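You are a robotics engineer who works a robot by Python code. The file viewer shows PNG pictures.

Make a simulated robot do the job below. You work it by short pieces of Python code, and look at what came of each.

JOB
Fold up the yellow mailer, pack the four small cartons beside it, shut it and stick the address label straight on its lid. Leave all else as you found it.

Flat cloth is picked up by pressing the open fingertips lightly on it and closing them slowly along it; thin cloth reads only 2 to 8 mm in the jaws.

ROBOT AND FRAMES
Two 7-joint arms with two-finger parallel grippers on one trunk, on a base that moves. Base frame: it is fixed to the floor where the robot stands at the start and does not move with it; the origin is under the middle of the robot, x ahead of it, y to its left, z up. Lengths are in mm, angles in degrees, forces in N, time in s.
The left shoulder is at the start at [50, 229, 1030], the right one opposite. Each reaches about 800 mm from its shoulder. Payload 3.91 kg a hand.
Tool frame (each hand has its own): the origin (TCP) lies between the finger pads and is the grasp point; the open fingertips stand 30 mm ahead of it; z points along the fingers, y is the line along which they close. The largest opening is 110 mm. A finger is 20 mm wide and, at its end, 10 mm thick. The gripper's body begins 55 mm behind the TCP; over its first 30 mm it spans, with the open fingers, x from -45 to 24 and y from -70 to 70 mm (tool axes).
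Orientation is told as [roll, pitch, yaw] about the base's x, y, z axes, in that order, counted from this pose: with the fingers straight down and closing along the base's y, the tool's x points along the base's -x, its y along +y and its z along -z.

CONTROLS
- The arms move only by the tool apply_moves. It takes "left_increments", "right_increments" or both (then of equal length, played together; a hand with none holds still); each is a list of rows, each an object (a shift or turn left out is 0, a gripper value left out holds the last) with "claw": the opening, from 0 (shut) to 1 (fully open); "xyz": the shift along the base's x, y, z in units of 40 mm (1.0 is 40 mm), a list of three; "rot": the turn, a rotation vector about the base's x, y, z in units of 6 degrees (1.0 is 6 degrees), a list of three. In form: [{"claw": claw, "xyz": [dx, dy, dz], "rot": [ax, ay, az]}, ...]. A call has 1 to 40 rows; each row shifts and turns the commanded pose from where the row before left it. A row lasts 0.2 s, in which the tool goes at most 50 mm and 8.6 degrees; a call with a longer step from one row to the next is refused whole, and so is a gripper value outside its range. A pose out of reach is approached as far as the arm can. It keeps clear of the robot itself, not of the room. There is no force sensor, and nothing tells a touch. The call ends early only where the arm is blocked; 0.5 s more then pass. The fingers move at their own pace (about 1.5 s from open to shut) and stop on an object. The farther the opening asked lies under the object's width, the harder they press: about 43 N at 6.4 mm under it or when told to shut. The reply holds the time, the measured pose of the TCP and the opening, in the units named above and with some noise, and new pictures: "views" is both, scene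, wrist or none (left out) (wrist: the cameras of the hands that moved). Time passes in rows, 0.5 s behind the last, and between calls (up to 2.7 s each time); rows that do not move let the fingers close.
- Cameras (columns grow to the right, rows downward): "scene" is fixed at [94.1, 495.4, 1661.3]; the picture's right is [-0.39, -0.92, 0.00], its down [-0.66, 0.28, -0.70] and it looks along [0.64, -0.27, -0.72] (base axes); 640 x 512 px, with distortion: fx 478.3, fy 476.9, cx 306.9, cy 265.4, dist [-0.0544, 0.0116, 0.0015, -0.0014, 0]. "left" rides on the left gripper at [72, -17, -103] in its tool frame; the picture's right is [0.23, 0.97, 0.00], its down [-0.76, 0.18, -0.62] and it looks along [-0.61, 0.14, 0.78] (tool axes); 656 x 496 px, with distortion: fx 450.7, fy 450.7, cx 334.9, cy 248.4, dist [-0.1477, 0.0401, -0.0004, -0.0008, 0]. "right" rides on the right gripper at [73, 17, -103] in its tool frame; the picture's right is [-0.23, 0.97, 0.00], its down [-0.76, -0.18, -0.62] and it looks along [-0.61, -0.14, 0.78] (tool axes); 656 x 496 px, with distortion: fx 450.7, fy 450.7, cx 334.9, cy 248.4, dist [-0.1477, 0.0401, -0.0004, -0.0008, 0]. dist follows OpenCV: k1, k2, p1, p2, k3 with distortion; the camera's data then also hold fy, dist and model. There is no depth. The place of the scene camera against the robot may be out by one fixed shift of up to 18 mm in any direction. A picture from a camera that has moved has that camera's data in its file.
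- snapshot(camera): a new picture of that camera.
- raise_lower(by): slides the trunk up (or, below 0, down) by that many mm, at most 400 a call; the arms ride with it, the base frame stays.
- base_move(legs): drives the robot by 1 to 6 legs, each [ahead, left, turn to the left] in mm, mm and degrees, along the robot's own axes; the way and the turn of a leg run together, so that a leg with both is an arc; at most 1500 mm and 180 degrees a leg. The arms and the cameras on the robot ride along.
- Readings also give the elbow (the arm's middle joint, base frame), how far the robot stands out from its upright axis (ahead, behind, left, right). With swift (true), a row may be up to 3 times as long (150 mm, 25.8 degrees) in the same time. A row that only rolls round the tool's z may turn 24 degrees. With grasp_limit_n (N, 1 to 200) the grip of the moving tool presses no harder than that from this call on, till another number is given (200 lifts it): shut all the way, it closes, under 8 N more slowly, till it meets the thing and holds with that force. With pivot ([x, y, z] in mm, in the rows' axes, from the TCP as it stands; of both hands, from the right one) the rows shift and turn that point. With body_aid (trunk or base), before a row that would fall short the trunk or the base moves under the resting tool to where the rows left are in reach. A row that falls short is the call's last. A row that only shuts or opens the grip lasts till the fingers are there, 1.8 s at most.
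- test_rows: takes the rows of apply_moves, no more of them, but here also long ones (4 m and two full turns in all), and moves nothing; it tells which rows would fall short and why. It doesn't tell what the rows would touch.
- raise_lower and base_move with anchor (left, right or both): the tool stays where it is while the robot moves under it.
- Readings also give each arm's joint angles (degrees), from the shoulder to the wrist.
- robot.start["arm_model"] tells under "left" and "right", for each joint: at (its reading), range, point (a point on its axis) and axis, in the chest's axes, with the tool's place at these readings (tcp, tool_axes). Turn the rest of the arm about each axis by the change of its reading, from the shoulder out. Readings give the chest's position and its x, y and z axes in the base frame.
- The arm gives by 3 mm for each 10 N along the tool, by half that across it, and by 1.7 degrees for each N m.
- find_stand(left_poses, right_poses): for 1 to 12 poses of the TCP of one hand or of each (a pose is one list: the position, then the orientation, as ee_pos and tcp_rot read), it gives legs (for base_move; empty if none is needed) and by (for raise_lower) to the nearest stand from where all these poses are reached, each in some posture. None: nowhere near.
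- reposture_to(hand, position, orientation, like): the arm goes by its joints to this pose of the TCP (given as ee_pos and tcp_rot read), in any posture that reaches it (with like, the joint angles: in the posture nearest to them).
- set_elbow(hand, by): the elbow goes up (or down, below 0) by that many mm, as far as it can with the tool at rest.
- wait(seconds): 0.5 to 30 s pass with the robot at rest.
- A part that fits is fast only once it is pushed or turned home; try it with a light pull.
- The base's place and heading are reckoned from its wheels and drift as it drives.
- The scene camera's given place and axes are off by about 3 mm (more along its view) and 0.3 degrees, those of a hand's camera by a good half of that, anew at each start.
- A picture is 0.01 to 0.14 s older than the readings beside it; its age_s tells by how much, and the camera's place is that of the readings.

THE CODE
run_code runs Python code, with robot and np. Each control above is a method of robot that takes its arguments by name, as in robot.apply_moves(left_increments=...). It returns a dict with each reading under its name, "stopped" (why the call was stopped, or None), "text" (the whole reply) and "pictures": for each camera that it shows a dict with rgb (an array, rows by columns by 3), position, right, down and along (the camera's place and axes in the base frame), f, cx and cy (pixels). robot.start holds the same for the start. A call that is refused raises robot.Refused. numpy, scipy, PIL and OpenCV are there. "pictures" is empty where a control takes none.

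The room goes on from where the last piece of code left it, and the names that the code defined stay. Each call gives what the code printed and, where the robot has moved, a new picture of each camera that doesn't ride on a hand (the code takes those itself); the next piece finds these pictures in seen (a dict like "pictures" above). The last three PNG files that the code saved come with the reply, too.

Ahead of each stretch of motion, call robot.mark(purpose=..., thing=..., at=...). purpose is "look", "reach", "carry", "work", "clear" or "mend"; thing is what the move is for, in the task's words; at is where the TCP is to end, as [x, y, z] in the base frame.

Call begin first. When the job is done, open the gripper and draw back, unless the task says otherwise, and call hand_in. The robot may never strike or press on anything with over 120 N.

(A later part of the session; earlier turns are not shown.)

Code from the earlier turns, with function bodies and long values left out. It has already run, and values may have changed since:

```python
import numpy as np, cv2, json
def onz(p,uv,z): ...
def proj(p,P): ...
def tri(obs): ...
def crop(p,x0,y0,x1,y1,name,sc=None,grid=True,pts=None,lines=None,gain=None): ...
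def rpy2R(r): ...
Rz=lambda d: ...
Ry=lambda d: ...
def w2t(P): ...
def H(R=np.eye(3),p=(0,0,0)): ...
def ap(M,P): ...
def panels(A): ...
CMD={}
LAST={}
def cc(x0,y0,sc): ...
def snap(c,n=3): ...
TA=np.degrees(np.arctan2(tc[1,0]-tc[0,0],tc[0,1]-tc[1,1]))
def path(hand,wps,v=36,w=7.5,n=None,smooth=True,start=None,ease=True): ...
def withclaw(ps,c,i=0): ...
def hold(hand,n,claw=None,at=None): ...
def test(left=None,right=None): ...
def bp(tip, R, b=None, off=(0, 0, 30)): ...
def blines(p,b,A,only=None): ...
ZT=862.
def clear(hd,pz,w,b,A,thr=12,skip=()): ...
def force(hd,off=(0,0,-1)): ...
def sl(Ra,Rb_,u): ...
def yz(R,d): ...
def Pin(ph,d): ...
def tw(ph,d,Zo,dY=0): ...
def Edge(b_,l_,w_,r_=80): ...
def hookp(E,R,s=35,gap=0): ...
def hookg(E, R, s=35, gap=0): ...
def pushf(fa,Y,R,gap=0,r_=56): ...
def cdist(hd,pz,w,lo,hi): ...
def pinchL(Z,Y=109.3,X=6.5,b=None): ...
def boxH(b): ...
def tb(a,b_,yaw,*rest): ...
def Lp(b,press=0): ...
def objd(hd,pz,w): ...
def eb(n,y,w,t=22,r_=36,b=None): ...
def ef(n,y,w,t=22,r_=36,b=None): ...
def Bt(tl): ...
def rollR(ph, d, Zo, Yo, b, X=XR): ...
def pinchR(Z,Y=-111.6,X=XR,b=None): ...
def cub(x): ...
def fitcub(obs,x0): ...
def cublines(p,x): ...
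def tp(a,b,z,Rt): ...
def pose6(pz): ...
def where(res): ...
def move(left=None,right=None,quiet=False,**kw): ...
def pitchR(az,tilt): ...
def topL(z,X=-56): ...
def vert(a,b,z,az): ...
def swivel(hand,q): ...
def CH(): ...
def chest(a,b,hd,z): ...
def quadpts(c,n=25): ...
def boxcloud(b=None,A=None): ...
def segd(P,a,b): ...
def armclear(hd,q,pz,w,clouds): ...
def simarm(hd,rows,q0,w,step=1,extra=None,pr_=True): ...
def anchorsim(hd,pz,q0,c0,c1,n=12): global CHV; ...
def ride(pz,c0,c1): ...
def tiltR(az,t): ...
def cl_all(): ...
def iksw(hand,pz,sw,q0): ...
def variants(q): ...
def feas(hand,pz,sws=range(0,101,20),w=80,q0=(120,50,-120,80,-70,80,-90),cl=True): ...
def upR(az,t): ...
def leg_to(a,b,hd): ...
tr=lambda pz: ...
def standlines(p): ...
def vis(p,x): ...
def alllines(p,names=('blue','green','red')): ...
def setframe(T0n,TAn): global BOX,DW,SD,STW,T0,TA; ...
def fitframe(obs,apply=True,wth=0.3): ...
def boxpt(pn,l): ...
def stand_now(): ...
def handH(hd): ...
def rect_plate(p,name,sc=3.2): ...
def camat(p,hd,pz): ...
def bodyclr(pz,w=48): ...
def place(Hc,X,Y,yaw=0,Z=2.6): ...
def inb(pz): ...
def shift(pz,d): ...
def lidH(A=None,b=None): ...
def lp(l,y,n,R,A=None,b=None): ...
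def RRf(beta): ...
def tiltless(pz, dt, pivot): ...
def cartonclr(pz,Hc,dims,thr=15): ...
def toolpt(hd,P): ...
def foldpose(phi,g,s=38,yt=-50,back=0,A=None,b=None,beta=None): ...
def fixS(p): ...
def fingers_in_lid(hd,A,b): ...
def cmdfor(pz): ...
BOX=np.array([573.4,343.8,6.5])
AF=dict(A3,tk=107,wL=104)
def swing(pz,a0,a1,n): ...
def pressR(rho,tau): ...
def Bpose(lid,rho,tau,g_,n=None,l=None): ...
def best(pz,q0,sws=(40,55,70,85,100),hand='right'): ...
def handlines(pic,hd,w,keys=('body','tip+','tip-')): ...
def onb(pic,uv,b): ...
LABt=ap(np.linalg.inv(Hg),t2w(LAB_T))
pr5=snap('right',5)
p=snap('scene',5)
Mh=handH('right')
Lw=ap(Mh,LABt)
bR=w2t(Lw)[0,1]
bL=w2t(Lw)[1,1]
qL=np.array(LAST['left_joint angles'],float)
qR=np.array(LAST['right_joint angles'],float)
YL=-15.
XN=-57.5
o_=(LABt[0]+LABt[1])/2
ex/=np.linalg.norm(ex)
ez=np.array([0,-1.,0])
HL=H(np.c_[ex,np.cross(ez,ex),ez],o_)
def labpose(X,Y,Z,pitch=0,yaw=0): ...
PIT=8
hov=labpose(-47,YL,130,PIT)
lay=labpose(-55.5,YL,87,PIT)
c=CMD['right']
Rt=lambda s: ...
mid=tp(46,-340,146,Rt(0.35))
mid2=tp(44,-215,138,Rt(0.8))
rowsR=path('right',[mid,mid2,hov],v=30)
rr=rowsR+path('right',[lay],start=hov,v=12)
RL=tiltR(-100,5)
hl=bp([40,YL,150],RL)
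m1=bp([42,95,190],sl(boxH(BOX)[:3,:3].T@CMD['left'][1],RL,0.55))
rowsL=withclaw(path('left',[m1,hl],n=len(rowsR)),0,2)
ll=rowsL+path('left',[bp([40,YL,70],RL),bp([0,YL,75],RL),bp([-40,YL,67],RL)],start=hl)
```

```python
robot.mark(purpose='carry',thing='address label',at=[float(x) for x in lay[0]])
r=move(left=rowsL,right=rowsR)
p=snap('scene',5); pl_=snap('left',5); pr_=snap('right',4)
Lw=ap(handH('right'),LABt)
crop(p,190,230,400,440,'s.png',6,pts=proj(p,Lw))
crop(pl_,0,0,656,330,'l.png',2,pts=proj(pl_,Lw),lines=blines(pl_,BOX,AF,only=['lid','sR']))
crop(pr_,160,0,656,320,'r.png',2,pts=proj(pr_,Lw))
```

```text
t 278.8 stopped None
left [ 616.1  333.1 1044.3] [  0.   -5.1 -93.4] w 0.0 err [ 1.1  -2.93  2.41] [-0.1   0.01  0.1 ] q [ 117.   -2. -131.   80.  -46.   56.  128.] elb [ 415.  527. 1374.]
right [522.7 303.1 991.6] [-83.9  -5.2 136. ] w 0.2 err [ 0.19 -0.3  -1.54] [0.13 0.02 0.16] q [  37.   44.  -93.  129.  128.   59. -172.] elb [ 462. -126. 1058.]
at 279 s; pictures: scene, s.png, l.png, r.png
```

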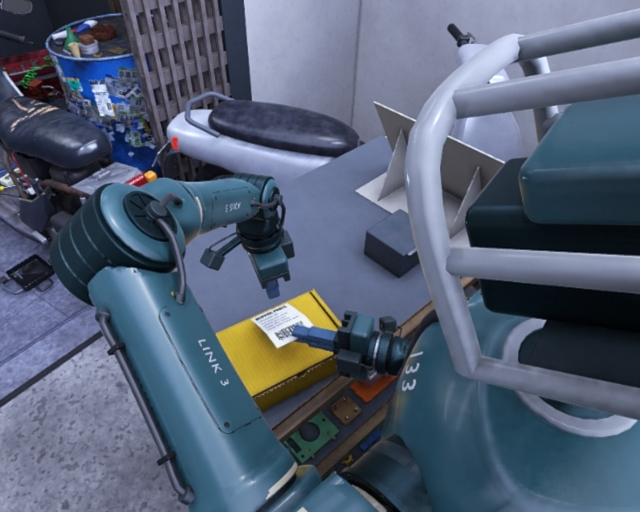

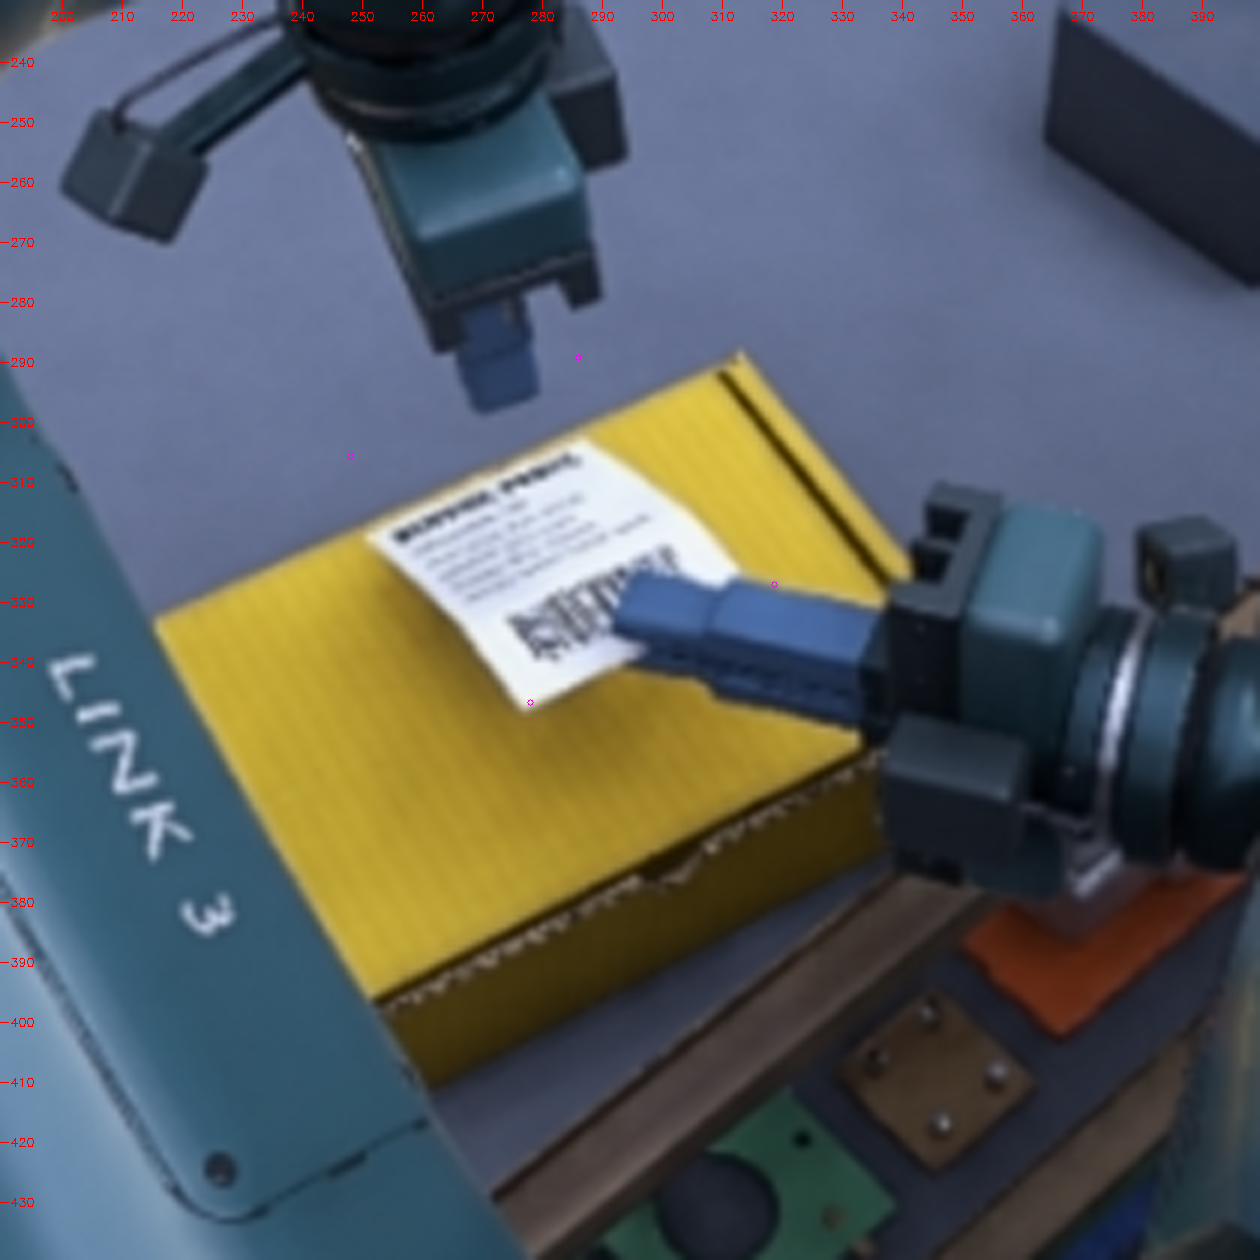

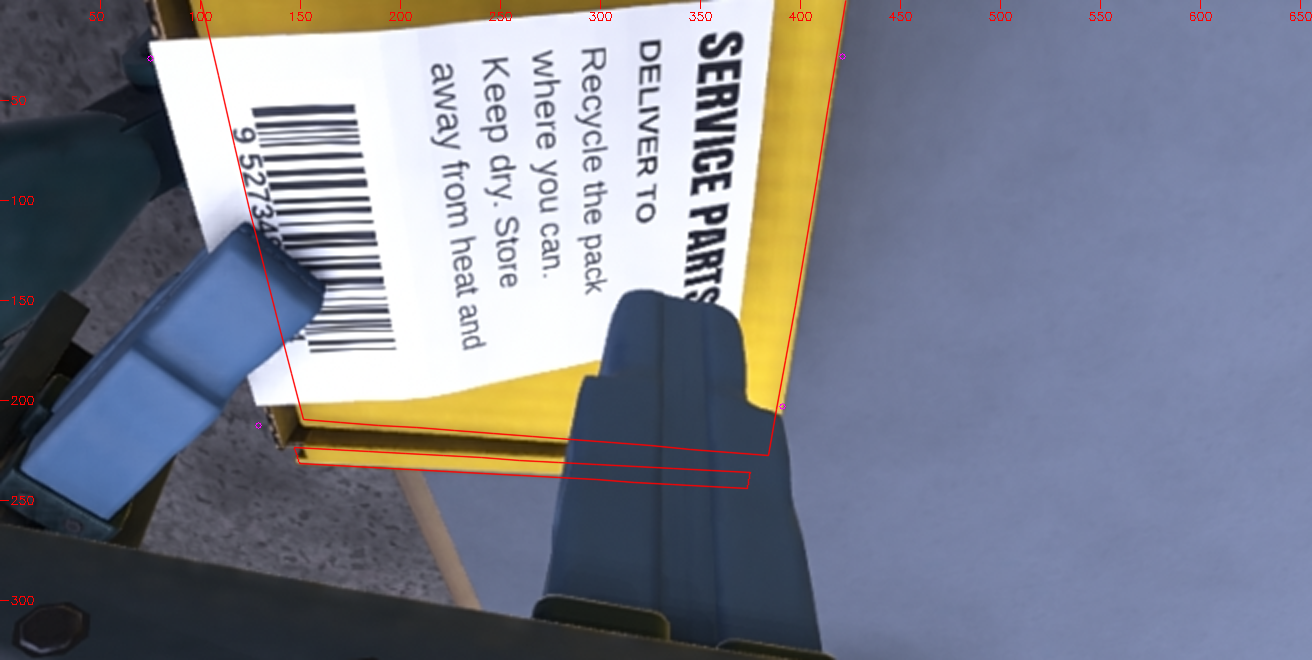

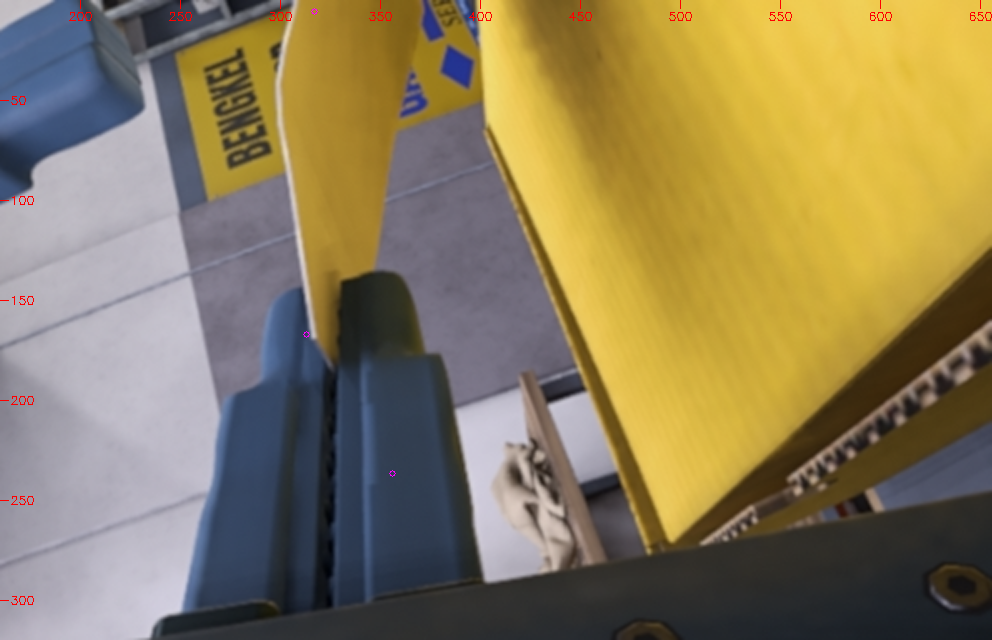

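```python
from scipy.ndimage import map_coordinates
def edgefit(pic,u0,u1,chan,z,half=5,n=25,sign=0):
    im=pic['rgb'].astype(float); g=im@np.array(chan,float); u0=np.array(u0,float);u1=np.array(u1,float)
    t=(u1-u0)/np.linalg.norm(u1-u0); nn=np.array([-t[1],t[0]]); s=np.arange(-half,half+.01,.25); U=[]
    for c in np.linspace(u0,u1,n):
        pr=np.mean([map_coordinates(g,((c+k*t)[None]+s[:,None]*nn)[:,::-1].T,order=1) for k in (-1,0,1)],0)
        d=np.gradient(pr); d=np.abs(d) if sign==0 else np.clip(sign*d,0,None); i=d.argmax(); w=np.where(np.abs(s-s[i])<=1.5,d**2,0)
        U.append(c+nn*(w@s)/w.sum())
    U=np.array(U); P=ap(np.linalg.inv(boxH(BOX)),onz(pic,U,ZT+z))[:,:2]; m=P.mean(0); v=np.linalg.svd(P-m)[2][0]
    ang=(np.degrees(np.arctan2(v[1],v[0]))+45)%90-45
    return m.round(1),round(ang,2),round(float(np.abs((P-m)@[-v[1],v[0]]).max()),2),round(float(np.ptp(P@v)))
BL=[0,0,1]; YE=[.5,.5,-1]
print('lab near',edgefit(pl_,(77,27),(101,114),BL,130))
print('lab near2',edgefit(pl_,(77,27),(126,197),BL,130,n=2))
print('lab far',edgefit(pl_,(386,4),(371,150),BL,89))
print('lab left seg1',edgefit(pl_,(80,20),(190,15),BL,127))
print('lab right seg1',edgefit(pl_,(132,202),(205,200),BL,127))
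print('lid back',edgefit(pl_,(423.5,4),(393,200),YE,70.5))
print('lid right',edgefit(pl_,(157,213),(280,220.5),[.5,.5,0],68,half=3))
print('wall right outer',edgefit(pl_,(157,229),(276,237),YE,70.6,half=3))
print('scene lid back',edgefit(p,(218,331.5),(246,319),YE,70.5,half=2.5),edgefit(p,(290,299),(308,291),YE,70.5,half=2.5))
print('scene lab far',edgefit(p,(253,317.8),(285,303),BL,89,half=2))
p0=robot.start['pictures']['scene']
Bi=np.linalg.inv(boxH(BOX))
X,e=tri([(pl_,(75,21)),(p,cc(190,230,6)(524,714))]); print('NL',ap(Bi,X).round(1),np.round(e,1))
print('NL,NR on z',ap(Bi,onz(pl_,np.array([(75,21),(127.5,202)]),ZT+130)).round(1))
print('pred',ap(Bi,Lw).round(1))
```

```text
lab near (array([-45.7,   9.7]), np.float64(0.47), 0.08, 32)
lab near2 (array([-45.3, -10. ]), np.float64(0.75), 0.0, 70)
lab far (array([59.1, -5.6]), np.float64(0.79), 0.14, 67)
lab left seg1 (array([-26.1,  27.5]), np.float64(2.77), 0.11, 38)
lab right seg1 (array([-27.9, -48.2]), np.float64(6.32), 0.17, 33)
lid back (array([ 76.6, -26. ]), np.float64(0.77), 0.08, 106)
lid right (array([ -25. , -105.9]), np.float64(-0.88), 0.2, 76)
wall right outer (array([ -27.2, -117.8]), np.float64(0.58), 0.23, 75)
scene lid back (array([73.6, 58.8]), np.float64(0.26), 0.22, 57) (array([ 74.3, -85.4]), np.float64(0.66), 0.25, 41)
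scene lab far (array([ 55.5, -10.9]), np.float64(0.24), 2.87, 67)
NL [-47.8  26.1 125.5] [[-0.2 -1.2]
 [ 0.2 -0.1]]
NL,NR on z [[-45.3  27.1 130. ]
 [-44.9 -47.6 130. ]]
pred [[-46.8 -54.6 128.4]
 [-47.   24.1 128.6]
 [ 69.1  24.4 112.3]
 [ 69.4 -54.3 112.1]]
at 279 s; pictures: none, as the robot has not moved
```

```python
def seg(pic,a,b,n=12):
    uv=proj(pic,ap(boxH(BOX),np.linspace(a,b,n))); return [(uv[i],uv[i+1]) for i in range(n-1)]
Ls=seg(pr_,[-72.6,105.2,66],[-72.6,-30,66])+seg(pr_,[-79.7,113,69.4],[-79.7,-30,69.4])+seg(pr_,[-72.6,105.2,66],[72,105.4,71.3])+seg(pr_,[75,105,71.3],[75,40,71.3])+seg(pr_,[-71,116,70.6],[73,116,70.6])
crop(pr_,360,0,656,320,'r.png',4,lines=Ls)
Ll=seg(pl_,[-72.6,-105,66],[-72.6,60,66])+seg(pl_,[-79.7,-113,69.4],[-79.7,60,69.4])+seg(pl_,[-72.6,-105,66],[72,-105,71.3])+seg(pl_,[75,-105,71.3],[75,40,71.3])+seg(pl_,[-71,-116.8,70.6],[73,-116.8,70.6])
crop(pl_,60,0,440,260,'l.png',3,lines=Ll)
for hd,pic in (('left',pl_),('right',pr_)):
    print(hd,'cam',np.round(pic['position'],1), 'from LAST',ap(handH(hd),[72,-17,-103] if hd=='left' else [73,17,-103]).round(1),'from CMD',ap(H(CMD[hd][1],CMD[hd][0]),[72,-17,-103] if hd=='left' else [73,17,-103]).round(1))
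```

```text
left cam [ 603.9  419.1 1138.5] from LAST [ 603.9  414.8 1140.5] from CMD [ 603.   417.6 1138.2]
right cam [500.  179.2 979.3] from LAST [502.2 178.  979. ] from CMD [501.7 178.3 980.9]
at 279 s; pictures: r.png, l.png
```

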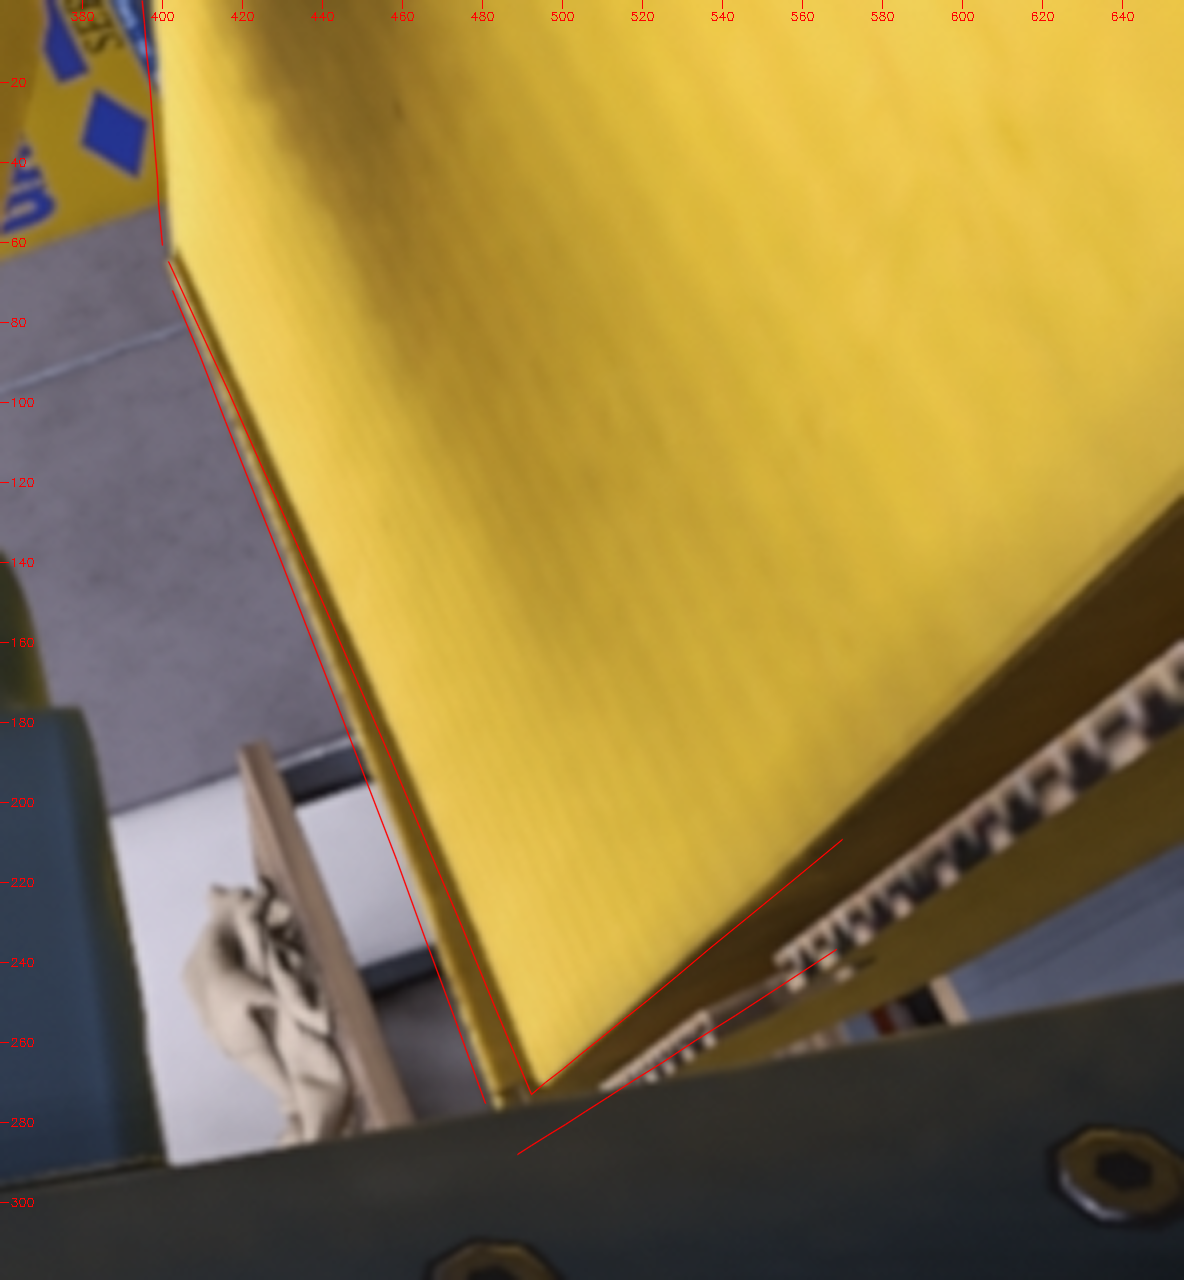

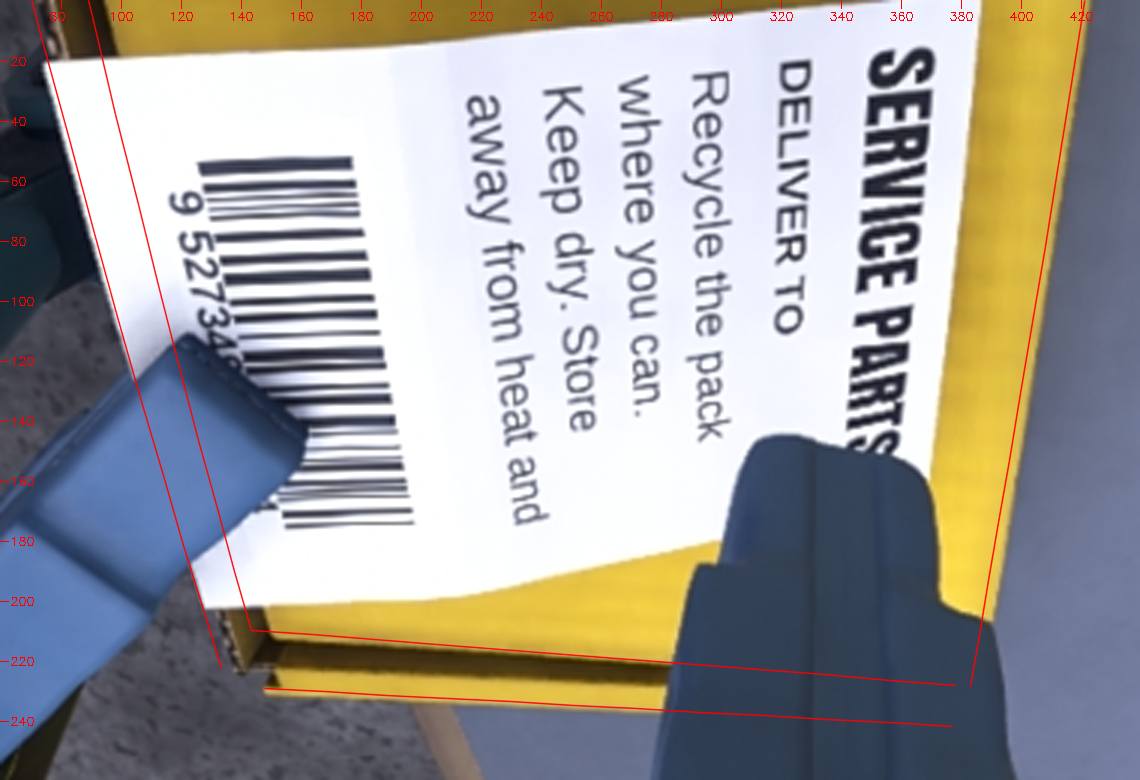

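```python
w=[labpose(-47,YL,113,PIT),labpose(-51.5,YL,100,PIT),labpose(-55.5,YL,87,PIT)]
rowsR=path('right',w,v=9)
l1=bp([41,YL,100],RL)
rowsL=path('left',[l1],n=len(rowsR))
test(left=rowsL,right=rowsR)
r=move(left=rowsL,right=rowsR)
p=snap('scene',5); pl_=snap('left',5); pr_=snap('right',4)
crop(p,190,230,400,440,'s.png',6)
crop(pl_,0,0,656,330,'l.png',2)
crop(pr_,200,0,656,320,'r.png',3)
```

```text
6 rows: every row is in reach
t 280.6 stopped None
left [617.4 335.1 993. ] [  0.   -5.2 -93.6] w 0.0 err [ 1.41 -1.05  1.11] [-0.2   0.01 -0.1 ] q [ 110.   -2. -131.   79.  -52.   53.  131.] elb [ 430.  531. 1337.]
right [513.8 300.9 948.7] [-83.9  -5.1 136. ] w 0.2 err [-0.27 -1.54 -1.44] [ 0.06 -0.05  0.16] q [  33.   43.  -95.  123.  120.   58. -166.] elb [ 450. -122. 1043.]
at 281 s; pictures: scene, s.png, l.png, r.png
```

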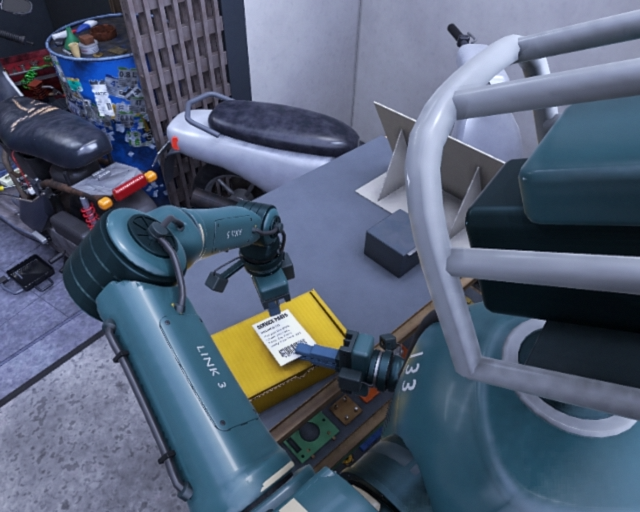

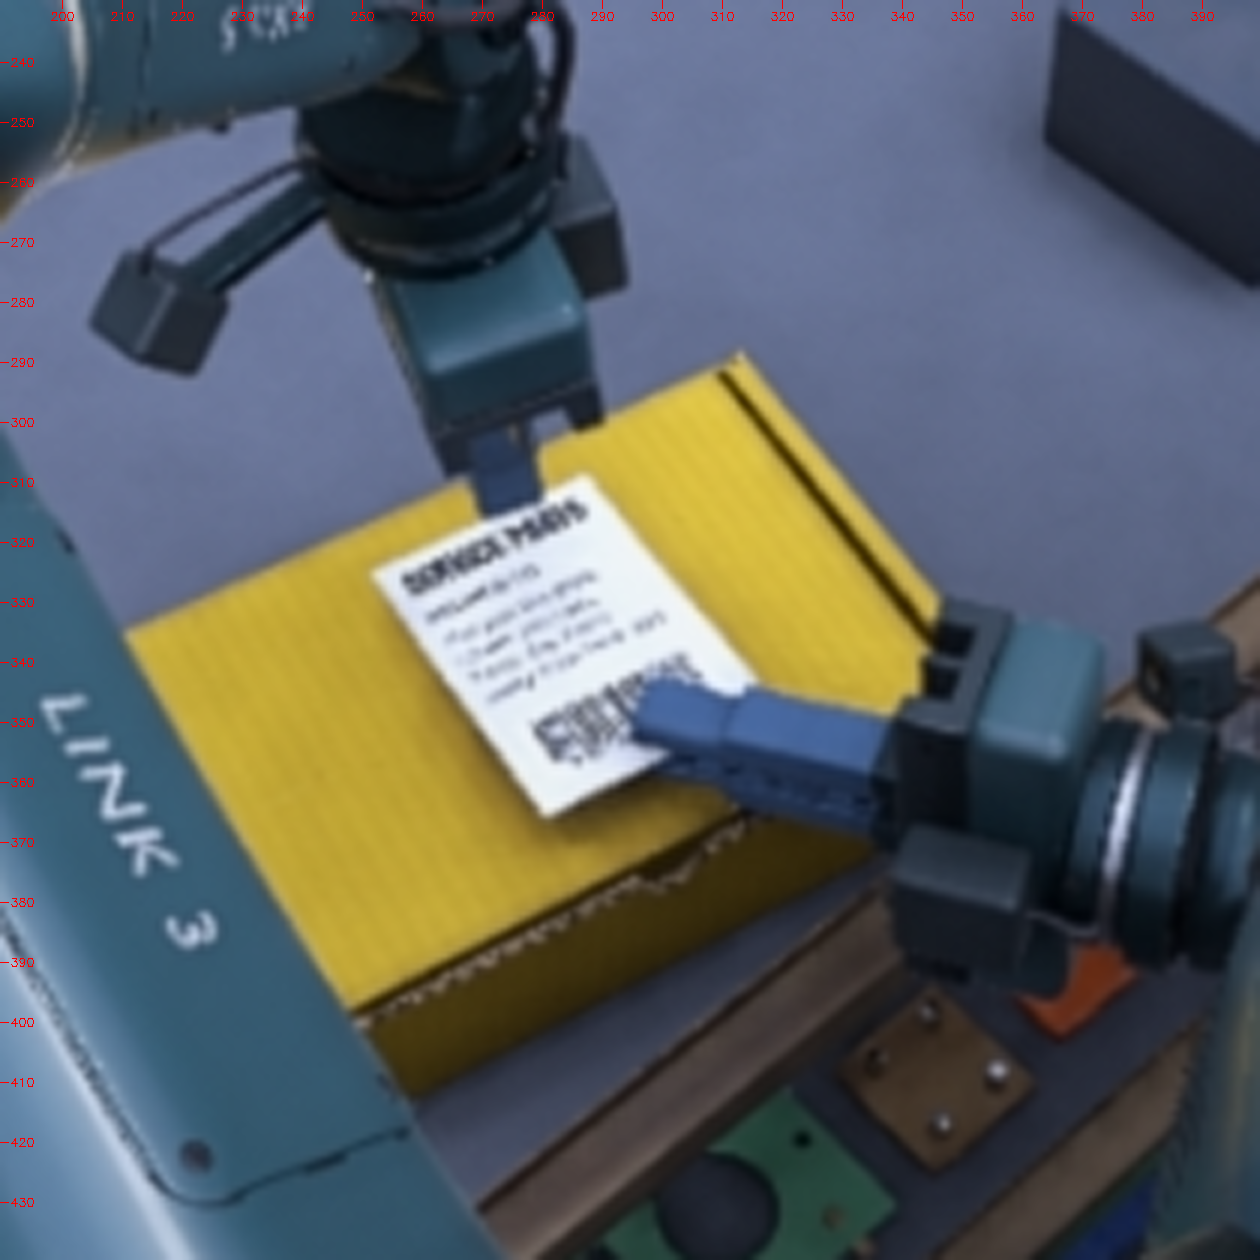

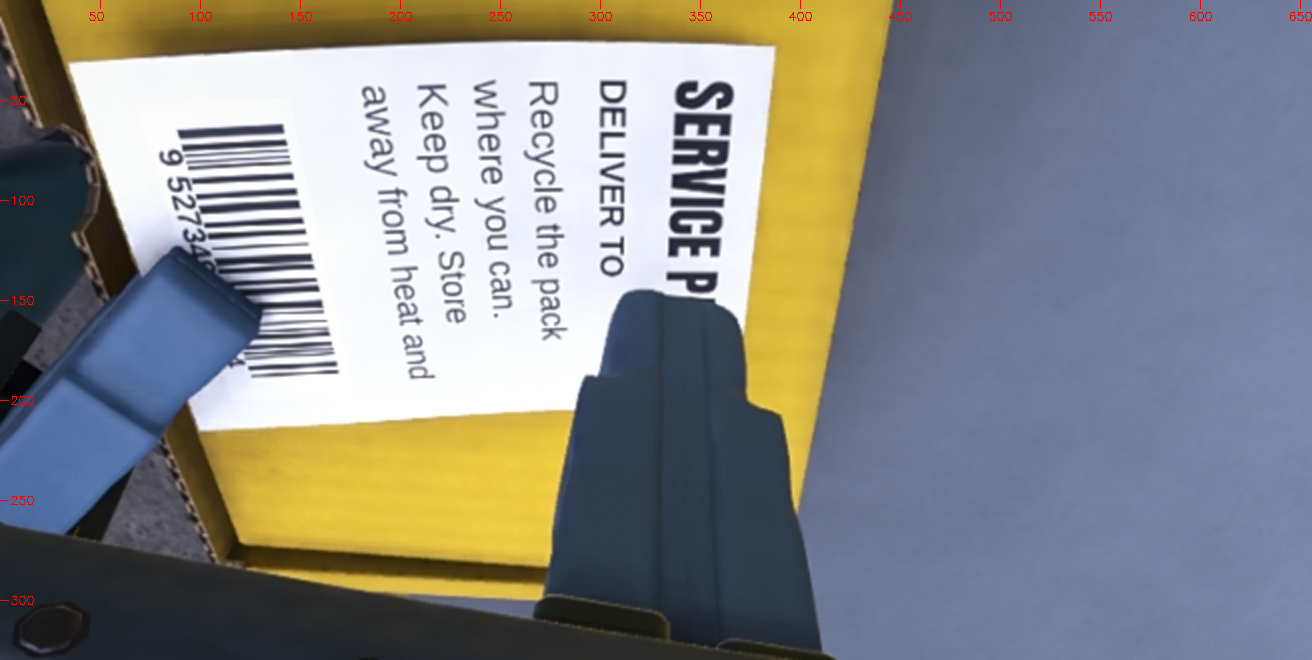

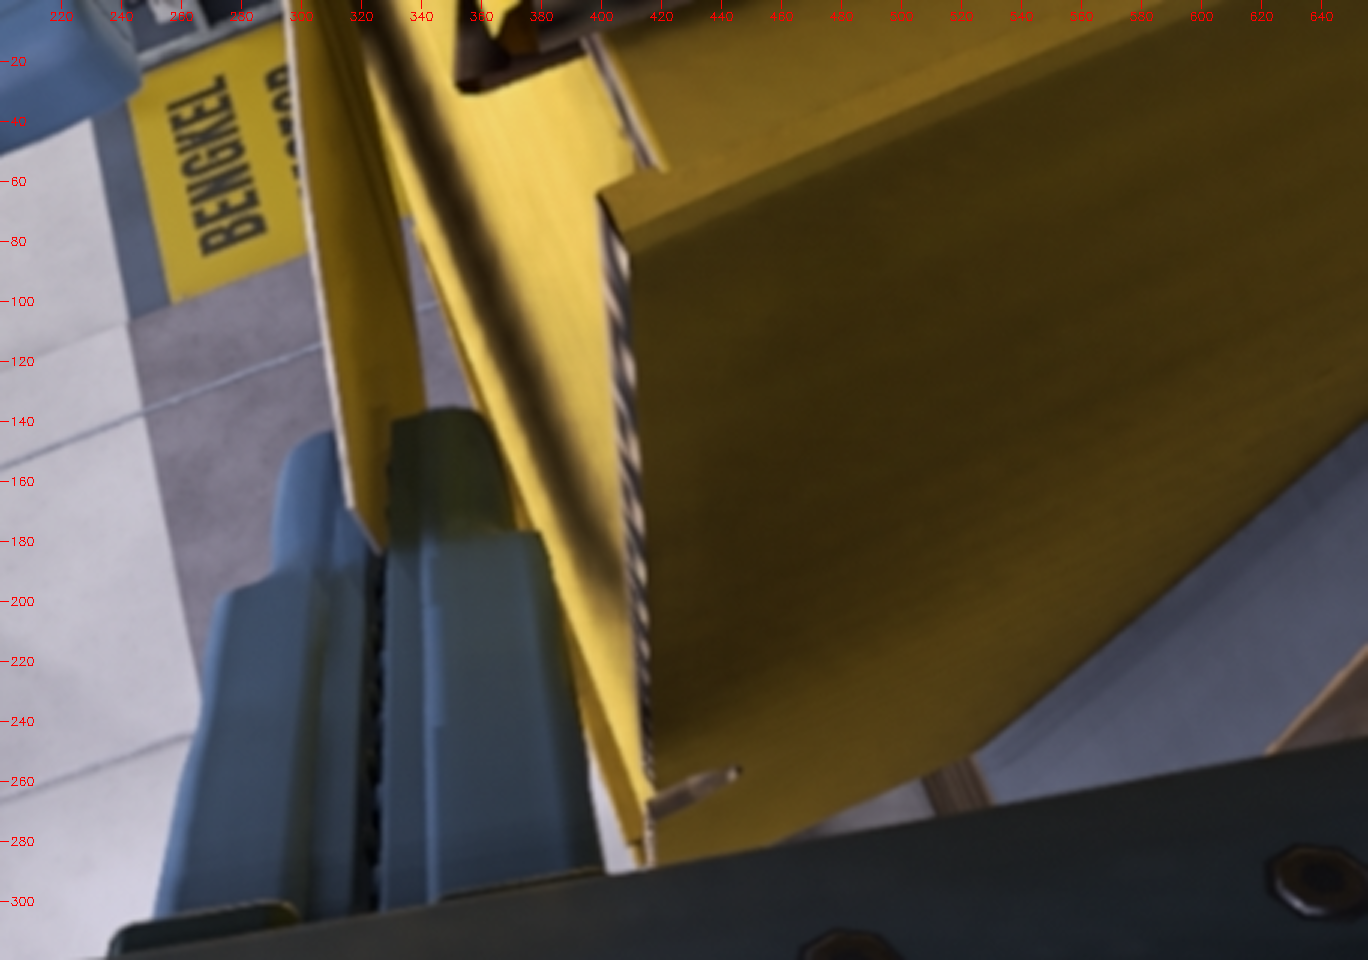

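```python
print('lab far',edgefit(pl_,(387,28),(374,150),BL,71.5))
print('lab near',edgefit(pl_,(37,37),(68,135),BL,85))
print('lab left far seg',edgefit(pl_,(285,21),(382,23),BL,72))
print('lid back',edgefit(pl_,(445,4),(401,245),YE,70.5))
print('lid front',edgefit(pl_,(24,4),(40,50),[.5,.5,0],66,half=4),edgefit(pl_,(100,222),(117,266),[.5,.5,0],66,half=4))
print('lid right',edgefit(pl_,(125,272),(268,282),[.5,.5,0],68,half=3))
print(clear('right',CMD['right'],2,BOX,AF,15))
```

```text
lab far (array([57.7,  3.4]), np.float64(0.76), 0.07, 47)
lab near (array([-56.8,   6.2]), np.float64(0.26), 0.13, 36)
lab left far seg (array([39.5, 27.1]), np.float64(2.29), 0.07, 32)
lid back (array([ 76.2, -12.7]), np.float64(0.71), 0.05, 108)
lid front (array([-70.5,  20.7]), np.float64(4.05), 0.35, 16) (array([-69.4, -87.3]), np.float64(0.27), 0.09, 31)
lid right (array([ -26.1, -106.5]), np.float64(-1.32), 0.16, 77)
[(3.7, 'fin+', 'f'), (4.0, 'fin+', 'lid'), (5.5, 'tip+', 'lid'), (5.9, 'fin+', 'tk'), (10.9, 'tip+', 'tk'), (11.7, 'tip+', 'f'), (11.9, 'car+', 'f'), (12.8, 'body', 'f')]
at 281 s; pictures: none, as the robot has not moved
```

```python
l2=bp([38,YL,76],RL); l3=bp([38,YL,68],RL)
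robot.mark(purpose='work',thing='address label',at=[float(x) for x in l3[0]])
rows=path('left',[l2],v=14); rows+=path('left',[l3],start=l2,v=4,ease=False)+hold('left',1,at=l3)
r=move(left=rows)
p=snap('scene',4); pl_=snap('left',5); pr_=snap('right',4)
print('force',force('left',(1,-1,0)).round(1), 'tip', inb([np.array(r['left_ee_pos']),rpy2R(r['left_tcp_rot'])]).round(1))
crop(pl_,0,0,656,330,'l.png',2)
crop(pr_,200,0,656,320,'r.png',3)
```

```text
t 281.6 stopped None
left [613.5 335.  963.4] [  0.1  -5.2 -93.5] w 0.0 err [ 0.49 -0.81  3.51] [-0.21 -0.09  0.01] q [ 105.   -2. -130.   78.  -58.   52.  133.] elb [ 436.  534. 1313.]
right [514.1 301.  948.9] [-83.9  -5.1 136. ] w 0.2 err [ 0.03 -1.44 -1.24] [ 0.06 -0.05  0.16] q [  33.   42.  -95.  122.  120.   58. -166.] elb [ 445. -121. 1040.]
force [-3.4  0.7 11.7] tip [ 38.4 -16.   71.5]
at 282 s; pictures: scene, l.png, r.png
```

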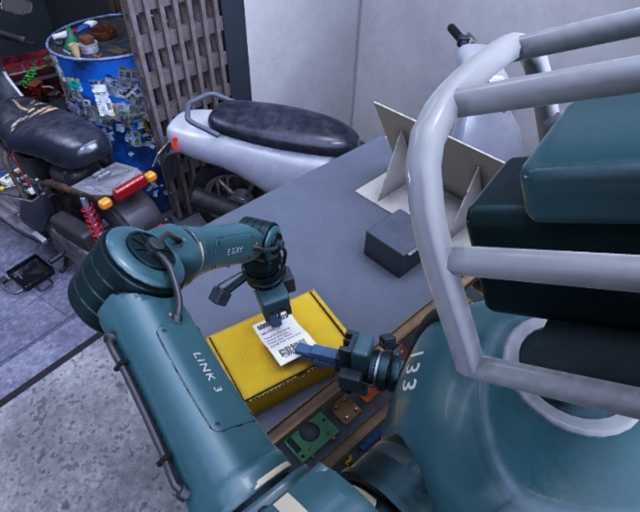

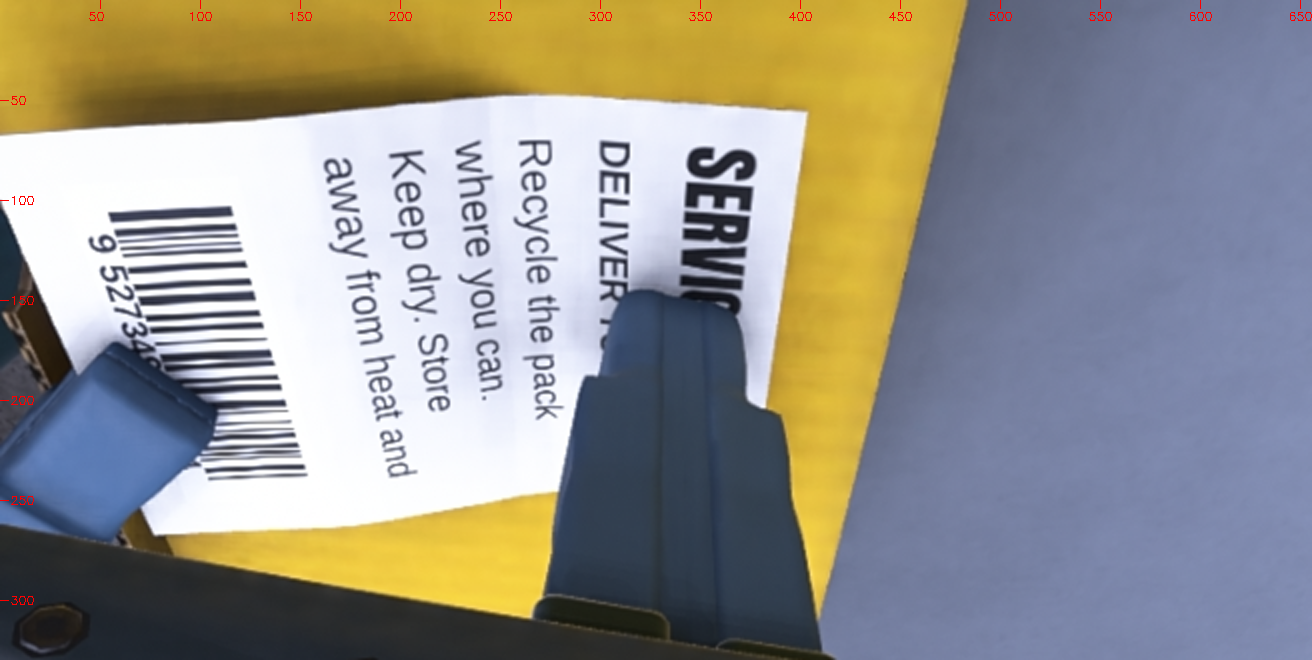

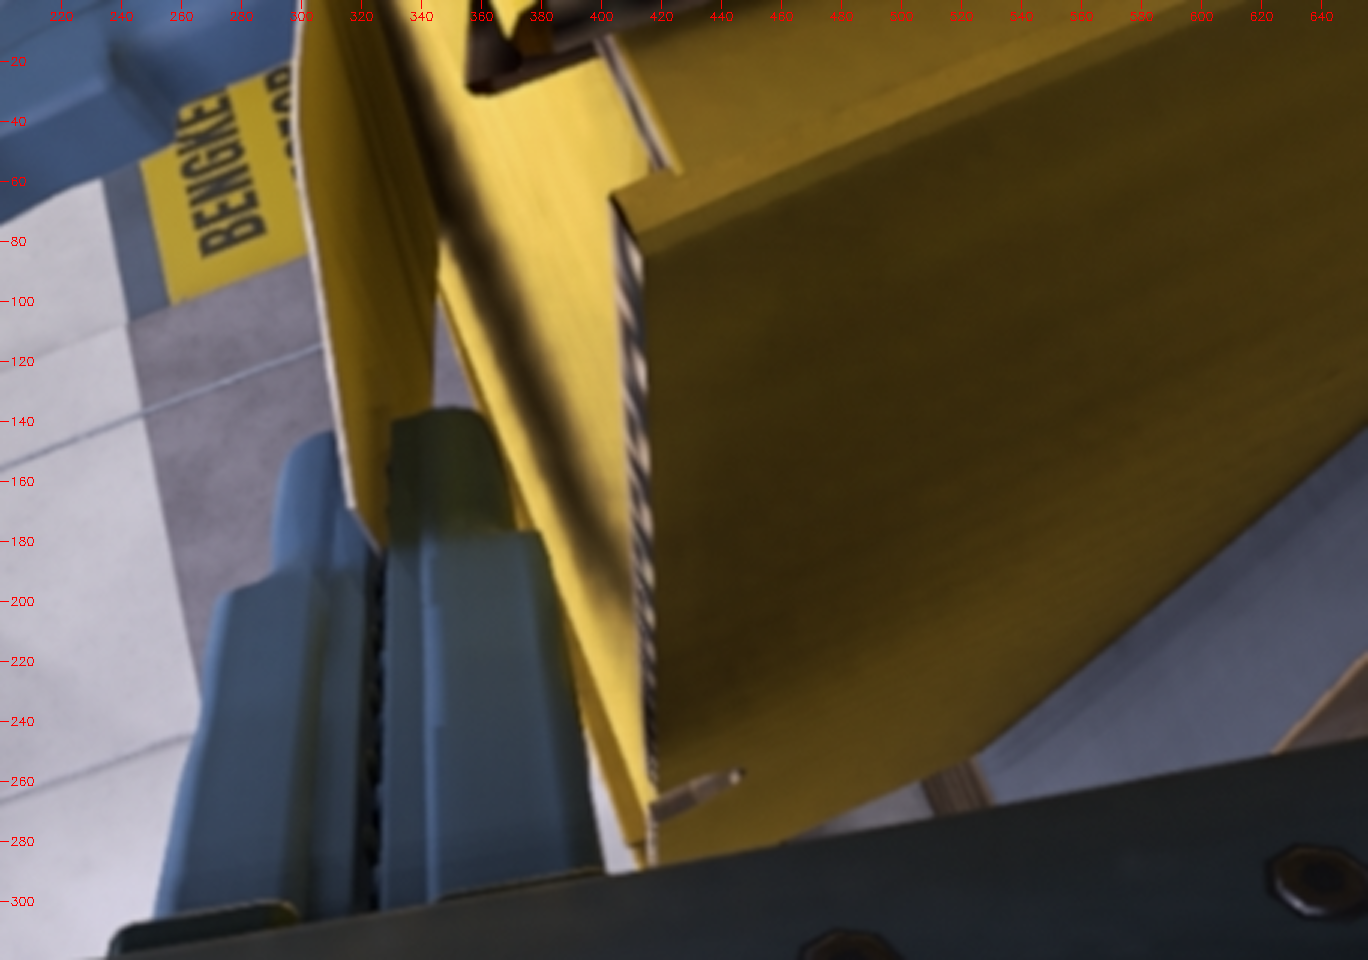

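```python
qR=np.array(LAST['right_joint angles'],float)
c=CMD['right']; o1=shift(c,[0,0,3.5]); o2=shift(c,[-30,-12,7]); o3=shift(c,[-46,-45,18]); o4=shift(c,[-55,-140,62])
rows=[[o1[0],o1[1],7]]+hold('right',1,at=o1)
rows+=path('right',[o2],start=o1,v=14,ease=False)+path('right',[o3,o4],start=o2,v=30)
test(right=rows); simarm('right',rows,qR,8.7,step=1)
```

```text
11 rows: every row is in reach
0 [  48. -140.   88.] [  33.   42.  -95.  123.  121.   58. -167.] 0.0 sw 115 d 326 {'stand': (168, 'elb'), 'disp': (175, 'elb'), 'box': (5, 'fin+')}
1 [  48. -140.   88.] [  33.   42.  -95.  123.  121.   58. -167.] 0.0 sw 115 d 326 {'stand': (168, 'elb'), 'disp': (175, 'elb'), 'box': (5, 'fin+')}
2 [  37. -142.   90.] [  32.   43.  -95.  124.  120.   59. -167.] 0.0 sw 116 d 319 {'stand': (171, 'elb'), 'disp': (179, 'elb'), 'box': (4, 'fin+')}
3 [  27. -144.   91.] [  31.   44.  -96.  126.  119.   60. -168.] 0.0 sw 117 d 313 {'stand': (173, 'elb'), 'disp': (184, 'elb'), 'box': (4, 'fin+')}
4 [  16. -146.   92.] [  30.   44.  -97.  127.  117.   61. -168.] 0.0 sw 119 d 307 {'stand': (176, 'elb'), 'disp': (188, 'elb'), 'box': (9, 'tip+')}
5 [   6. -158.   96.] [  29.   47.  -98.  129.  116.   61. -168.] 0.0 sw 118 d 297 {'stand': (176, 'elb'), 'disp': (196, 'cam'), 'box': (12, 'tip+')}
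6 [  -8. -181.  105.] [  28.   53.  -99.  133.  113.   61. -166.] 0.0 sw 113 d 278 {'stand': (175, 'elb'), 'disp': (187, 'cam'), 'box': (20, 'tip+')}
7 [ -15. -207.  116.] [  28.   59. -100.  137.  110.   60. -163.] 0.0 sw 103 d 262 {'stand': (177, 'elb'), 'disp': (176, 'cam'), 'box': (31, 'tip+')}
8 [ -23. -232.  128.] [  28.   66. -100.  140.  106.   58. -159.] 0.0 sw 89 d 246 {'stand': (187, 'elb'), 'disp': (168, 'cam'), 'box': (45, 'tip+')}
9 [ -30. -256.  141.] [  28.   73. -101.  142.  102.   56. -153.] 2.5 sw 72 d 236 {'stand': (203, 'elb'), 'disp': (166, 'cam'), 'box': (65, 'tip+')}
10 [ -33. -267.  147.] [  28.   76. -101.  142.   98.   56. -149.] 6.6 sw 64 d 236 {'stand': (212, 'elb'), 'disp': (166, 'cam'), 'box': (75, 'tip+')}
min {'stand': (168, 'elb', 0), 'disp': (166, 'cam', 9), 'box': (4, 'fin+', 2)} maxerr 6.6
at 282 s; pictures: scene
```

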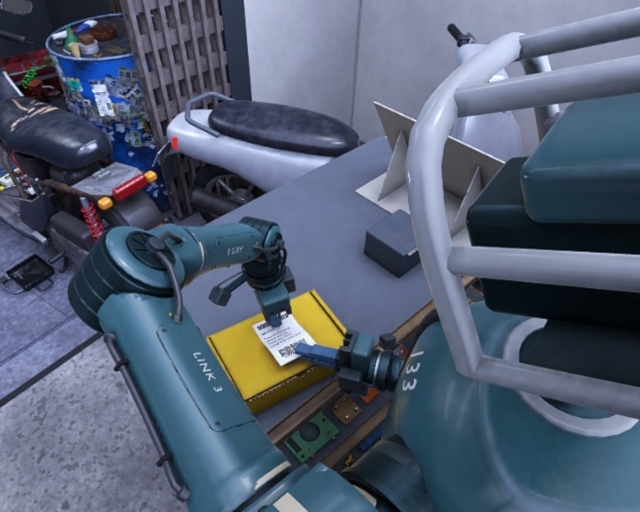

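```python
o3=shift(c,[-43,-45,18]); o4=shift(c,[-22,-170,50]); o4=[o4[0]+30*o4[1][:,2]-30*(Rz(12)@o4[1])[:,2],Rz(12)@o4[1]]
rows=[[o1[0],o1[1],7]]+hold('right',1,at=o1)
rows+=path('right',[o2],start=o1,v=14,ease=False)+path('right',[o3,o4],start=o2,v=30)
rows[-3][2]=50
rt=test(right=rows); simarm('right',rows,qR,8.7,step=3)
if 'every row is in reach' in rt['text']:
    robot.mark(purpose='clear',thing='address label',at=[float(x) for x in o4[0]])
    r=move(right=rows)
    p=snap('scene',4); pl_=snap('left',5); pr_=snap('right',4)
    print('force',force('left',(1,-1,0)).round(1))
    crop(p,190,230,400,440,'s.png',6)
    crop(pl_,0,0,656,330,'l.png',2)
    crop(pr_,200,0,656,320,'r.png',3)
```

```text
12 rows: every row is in reach
0 [  48. -140.   88.] [  33.   42.  -95.  123.  121.   58. -167.] 0.0 sw 115 d 326 {'stand': (168, 'elb'), 'disp': (175, 'elb'), 'box': (5, 'fin+')}
3 [  27. -144.   91.] [  31.   44.  -96.  126.  119.   60. -168.] 0.0 sw 117 d 313 {'stand': (173, 'elb'), 'disp': (184, 'elb'), 'box': (4, 'fin+')}
6 [  -5. -183.  105.] [  29.   54.  -99.  133.  113.   59. -165.] 0.0 sw 110 d 279 {'stand': (172, 'elb'), 'disp': (182, 'cam'), 'box': (20, 'tip+')}
9 [ -15. -264.  127.] [  34.   78. -100.  137.   94.   44. -138.] 0.0 sw 63 d 262 {'stand': (212, 'elb'), 'disp': (123, 'cam'), 'box': (51, 'tip+')}
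11 [  -6. -303.  135.] [  37.   86.  -98.  133.   79.   38. -117.] 0.0 sw 55 d 278 {'stand': (195, 'cam'), 'disp': (98, 'cam'), 'box': (78, 'tip+')}
min {'stand': (168, 'elb', 0), 'disp': (98, 'cam', 11), 'box': (4, 'fin+', 2)} maxerr 0.0
t 284.6 stopped None
left [613.5 335.  963.3] [  0.   -5.1 -93.4] w 0.0 err [ 0.49 -0.81  3.41] [-0.1   0.01  0.1 ] q [ 105.   -2. -130.   78.  -58.   52.  133.] elb [ 435.  530. 1314.]
right [517.7 127.  999.2] [-83.7  -4.9 148. ] w 50.4 err [ 1.31 -0.24 -0.94] [-0.2  -0.1   0.18] q [  35.   86.  -96.  133.   78.   38. -116.] elb [ 377. -263. 1214.]
force [-3.4  0.7 11.4]
at 285 s; pictures: scene, s.png, l.png, r.png
```

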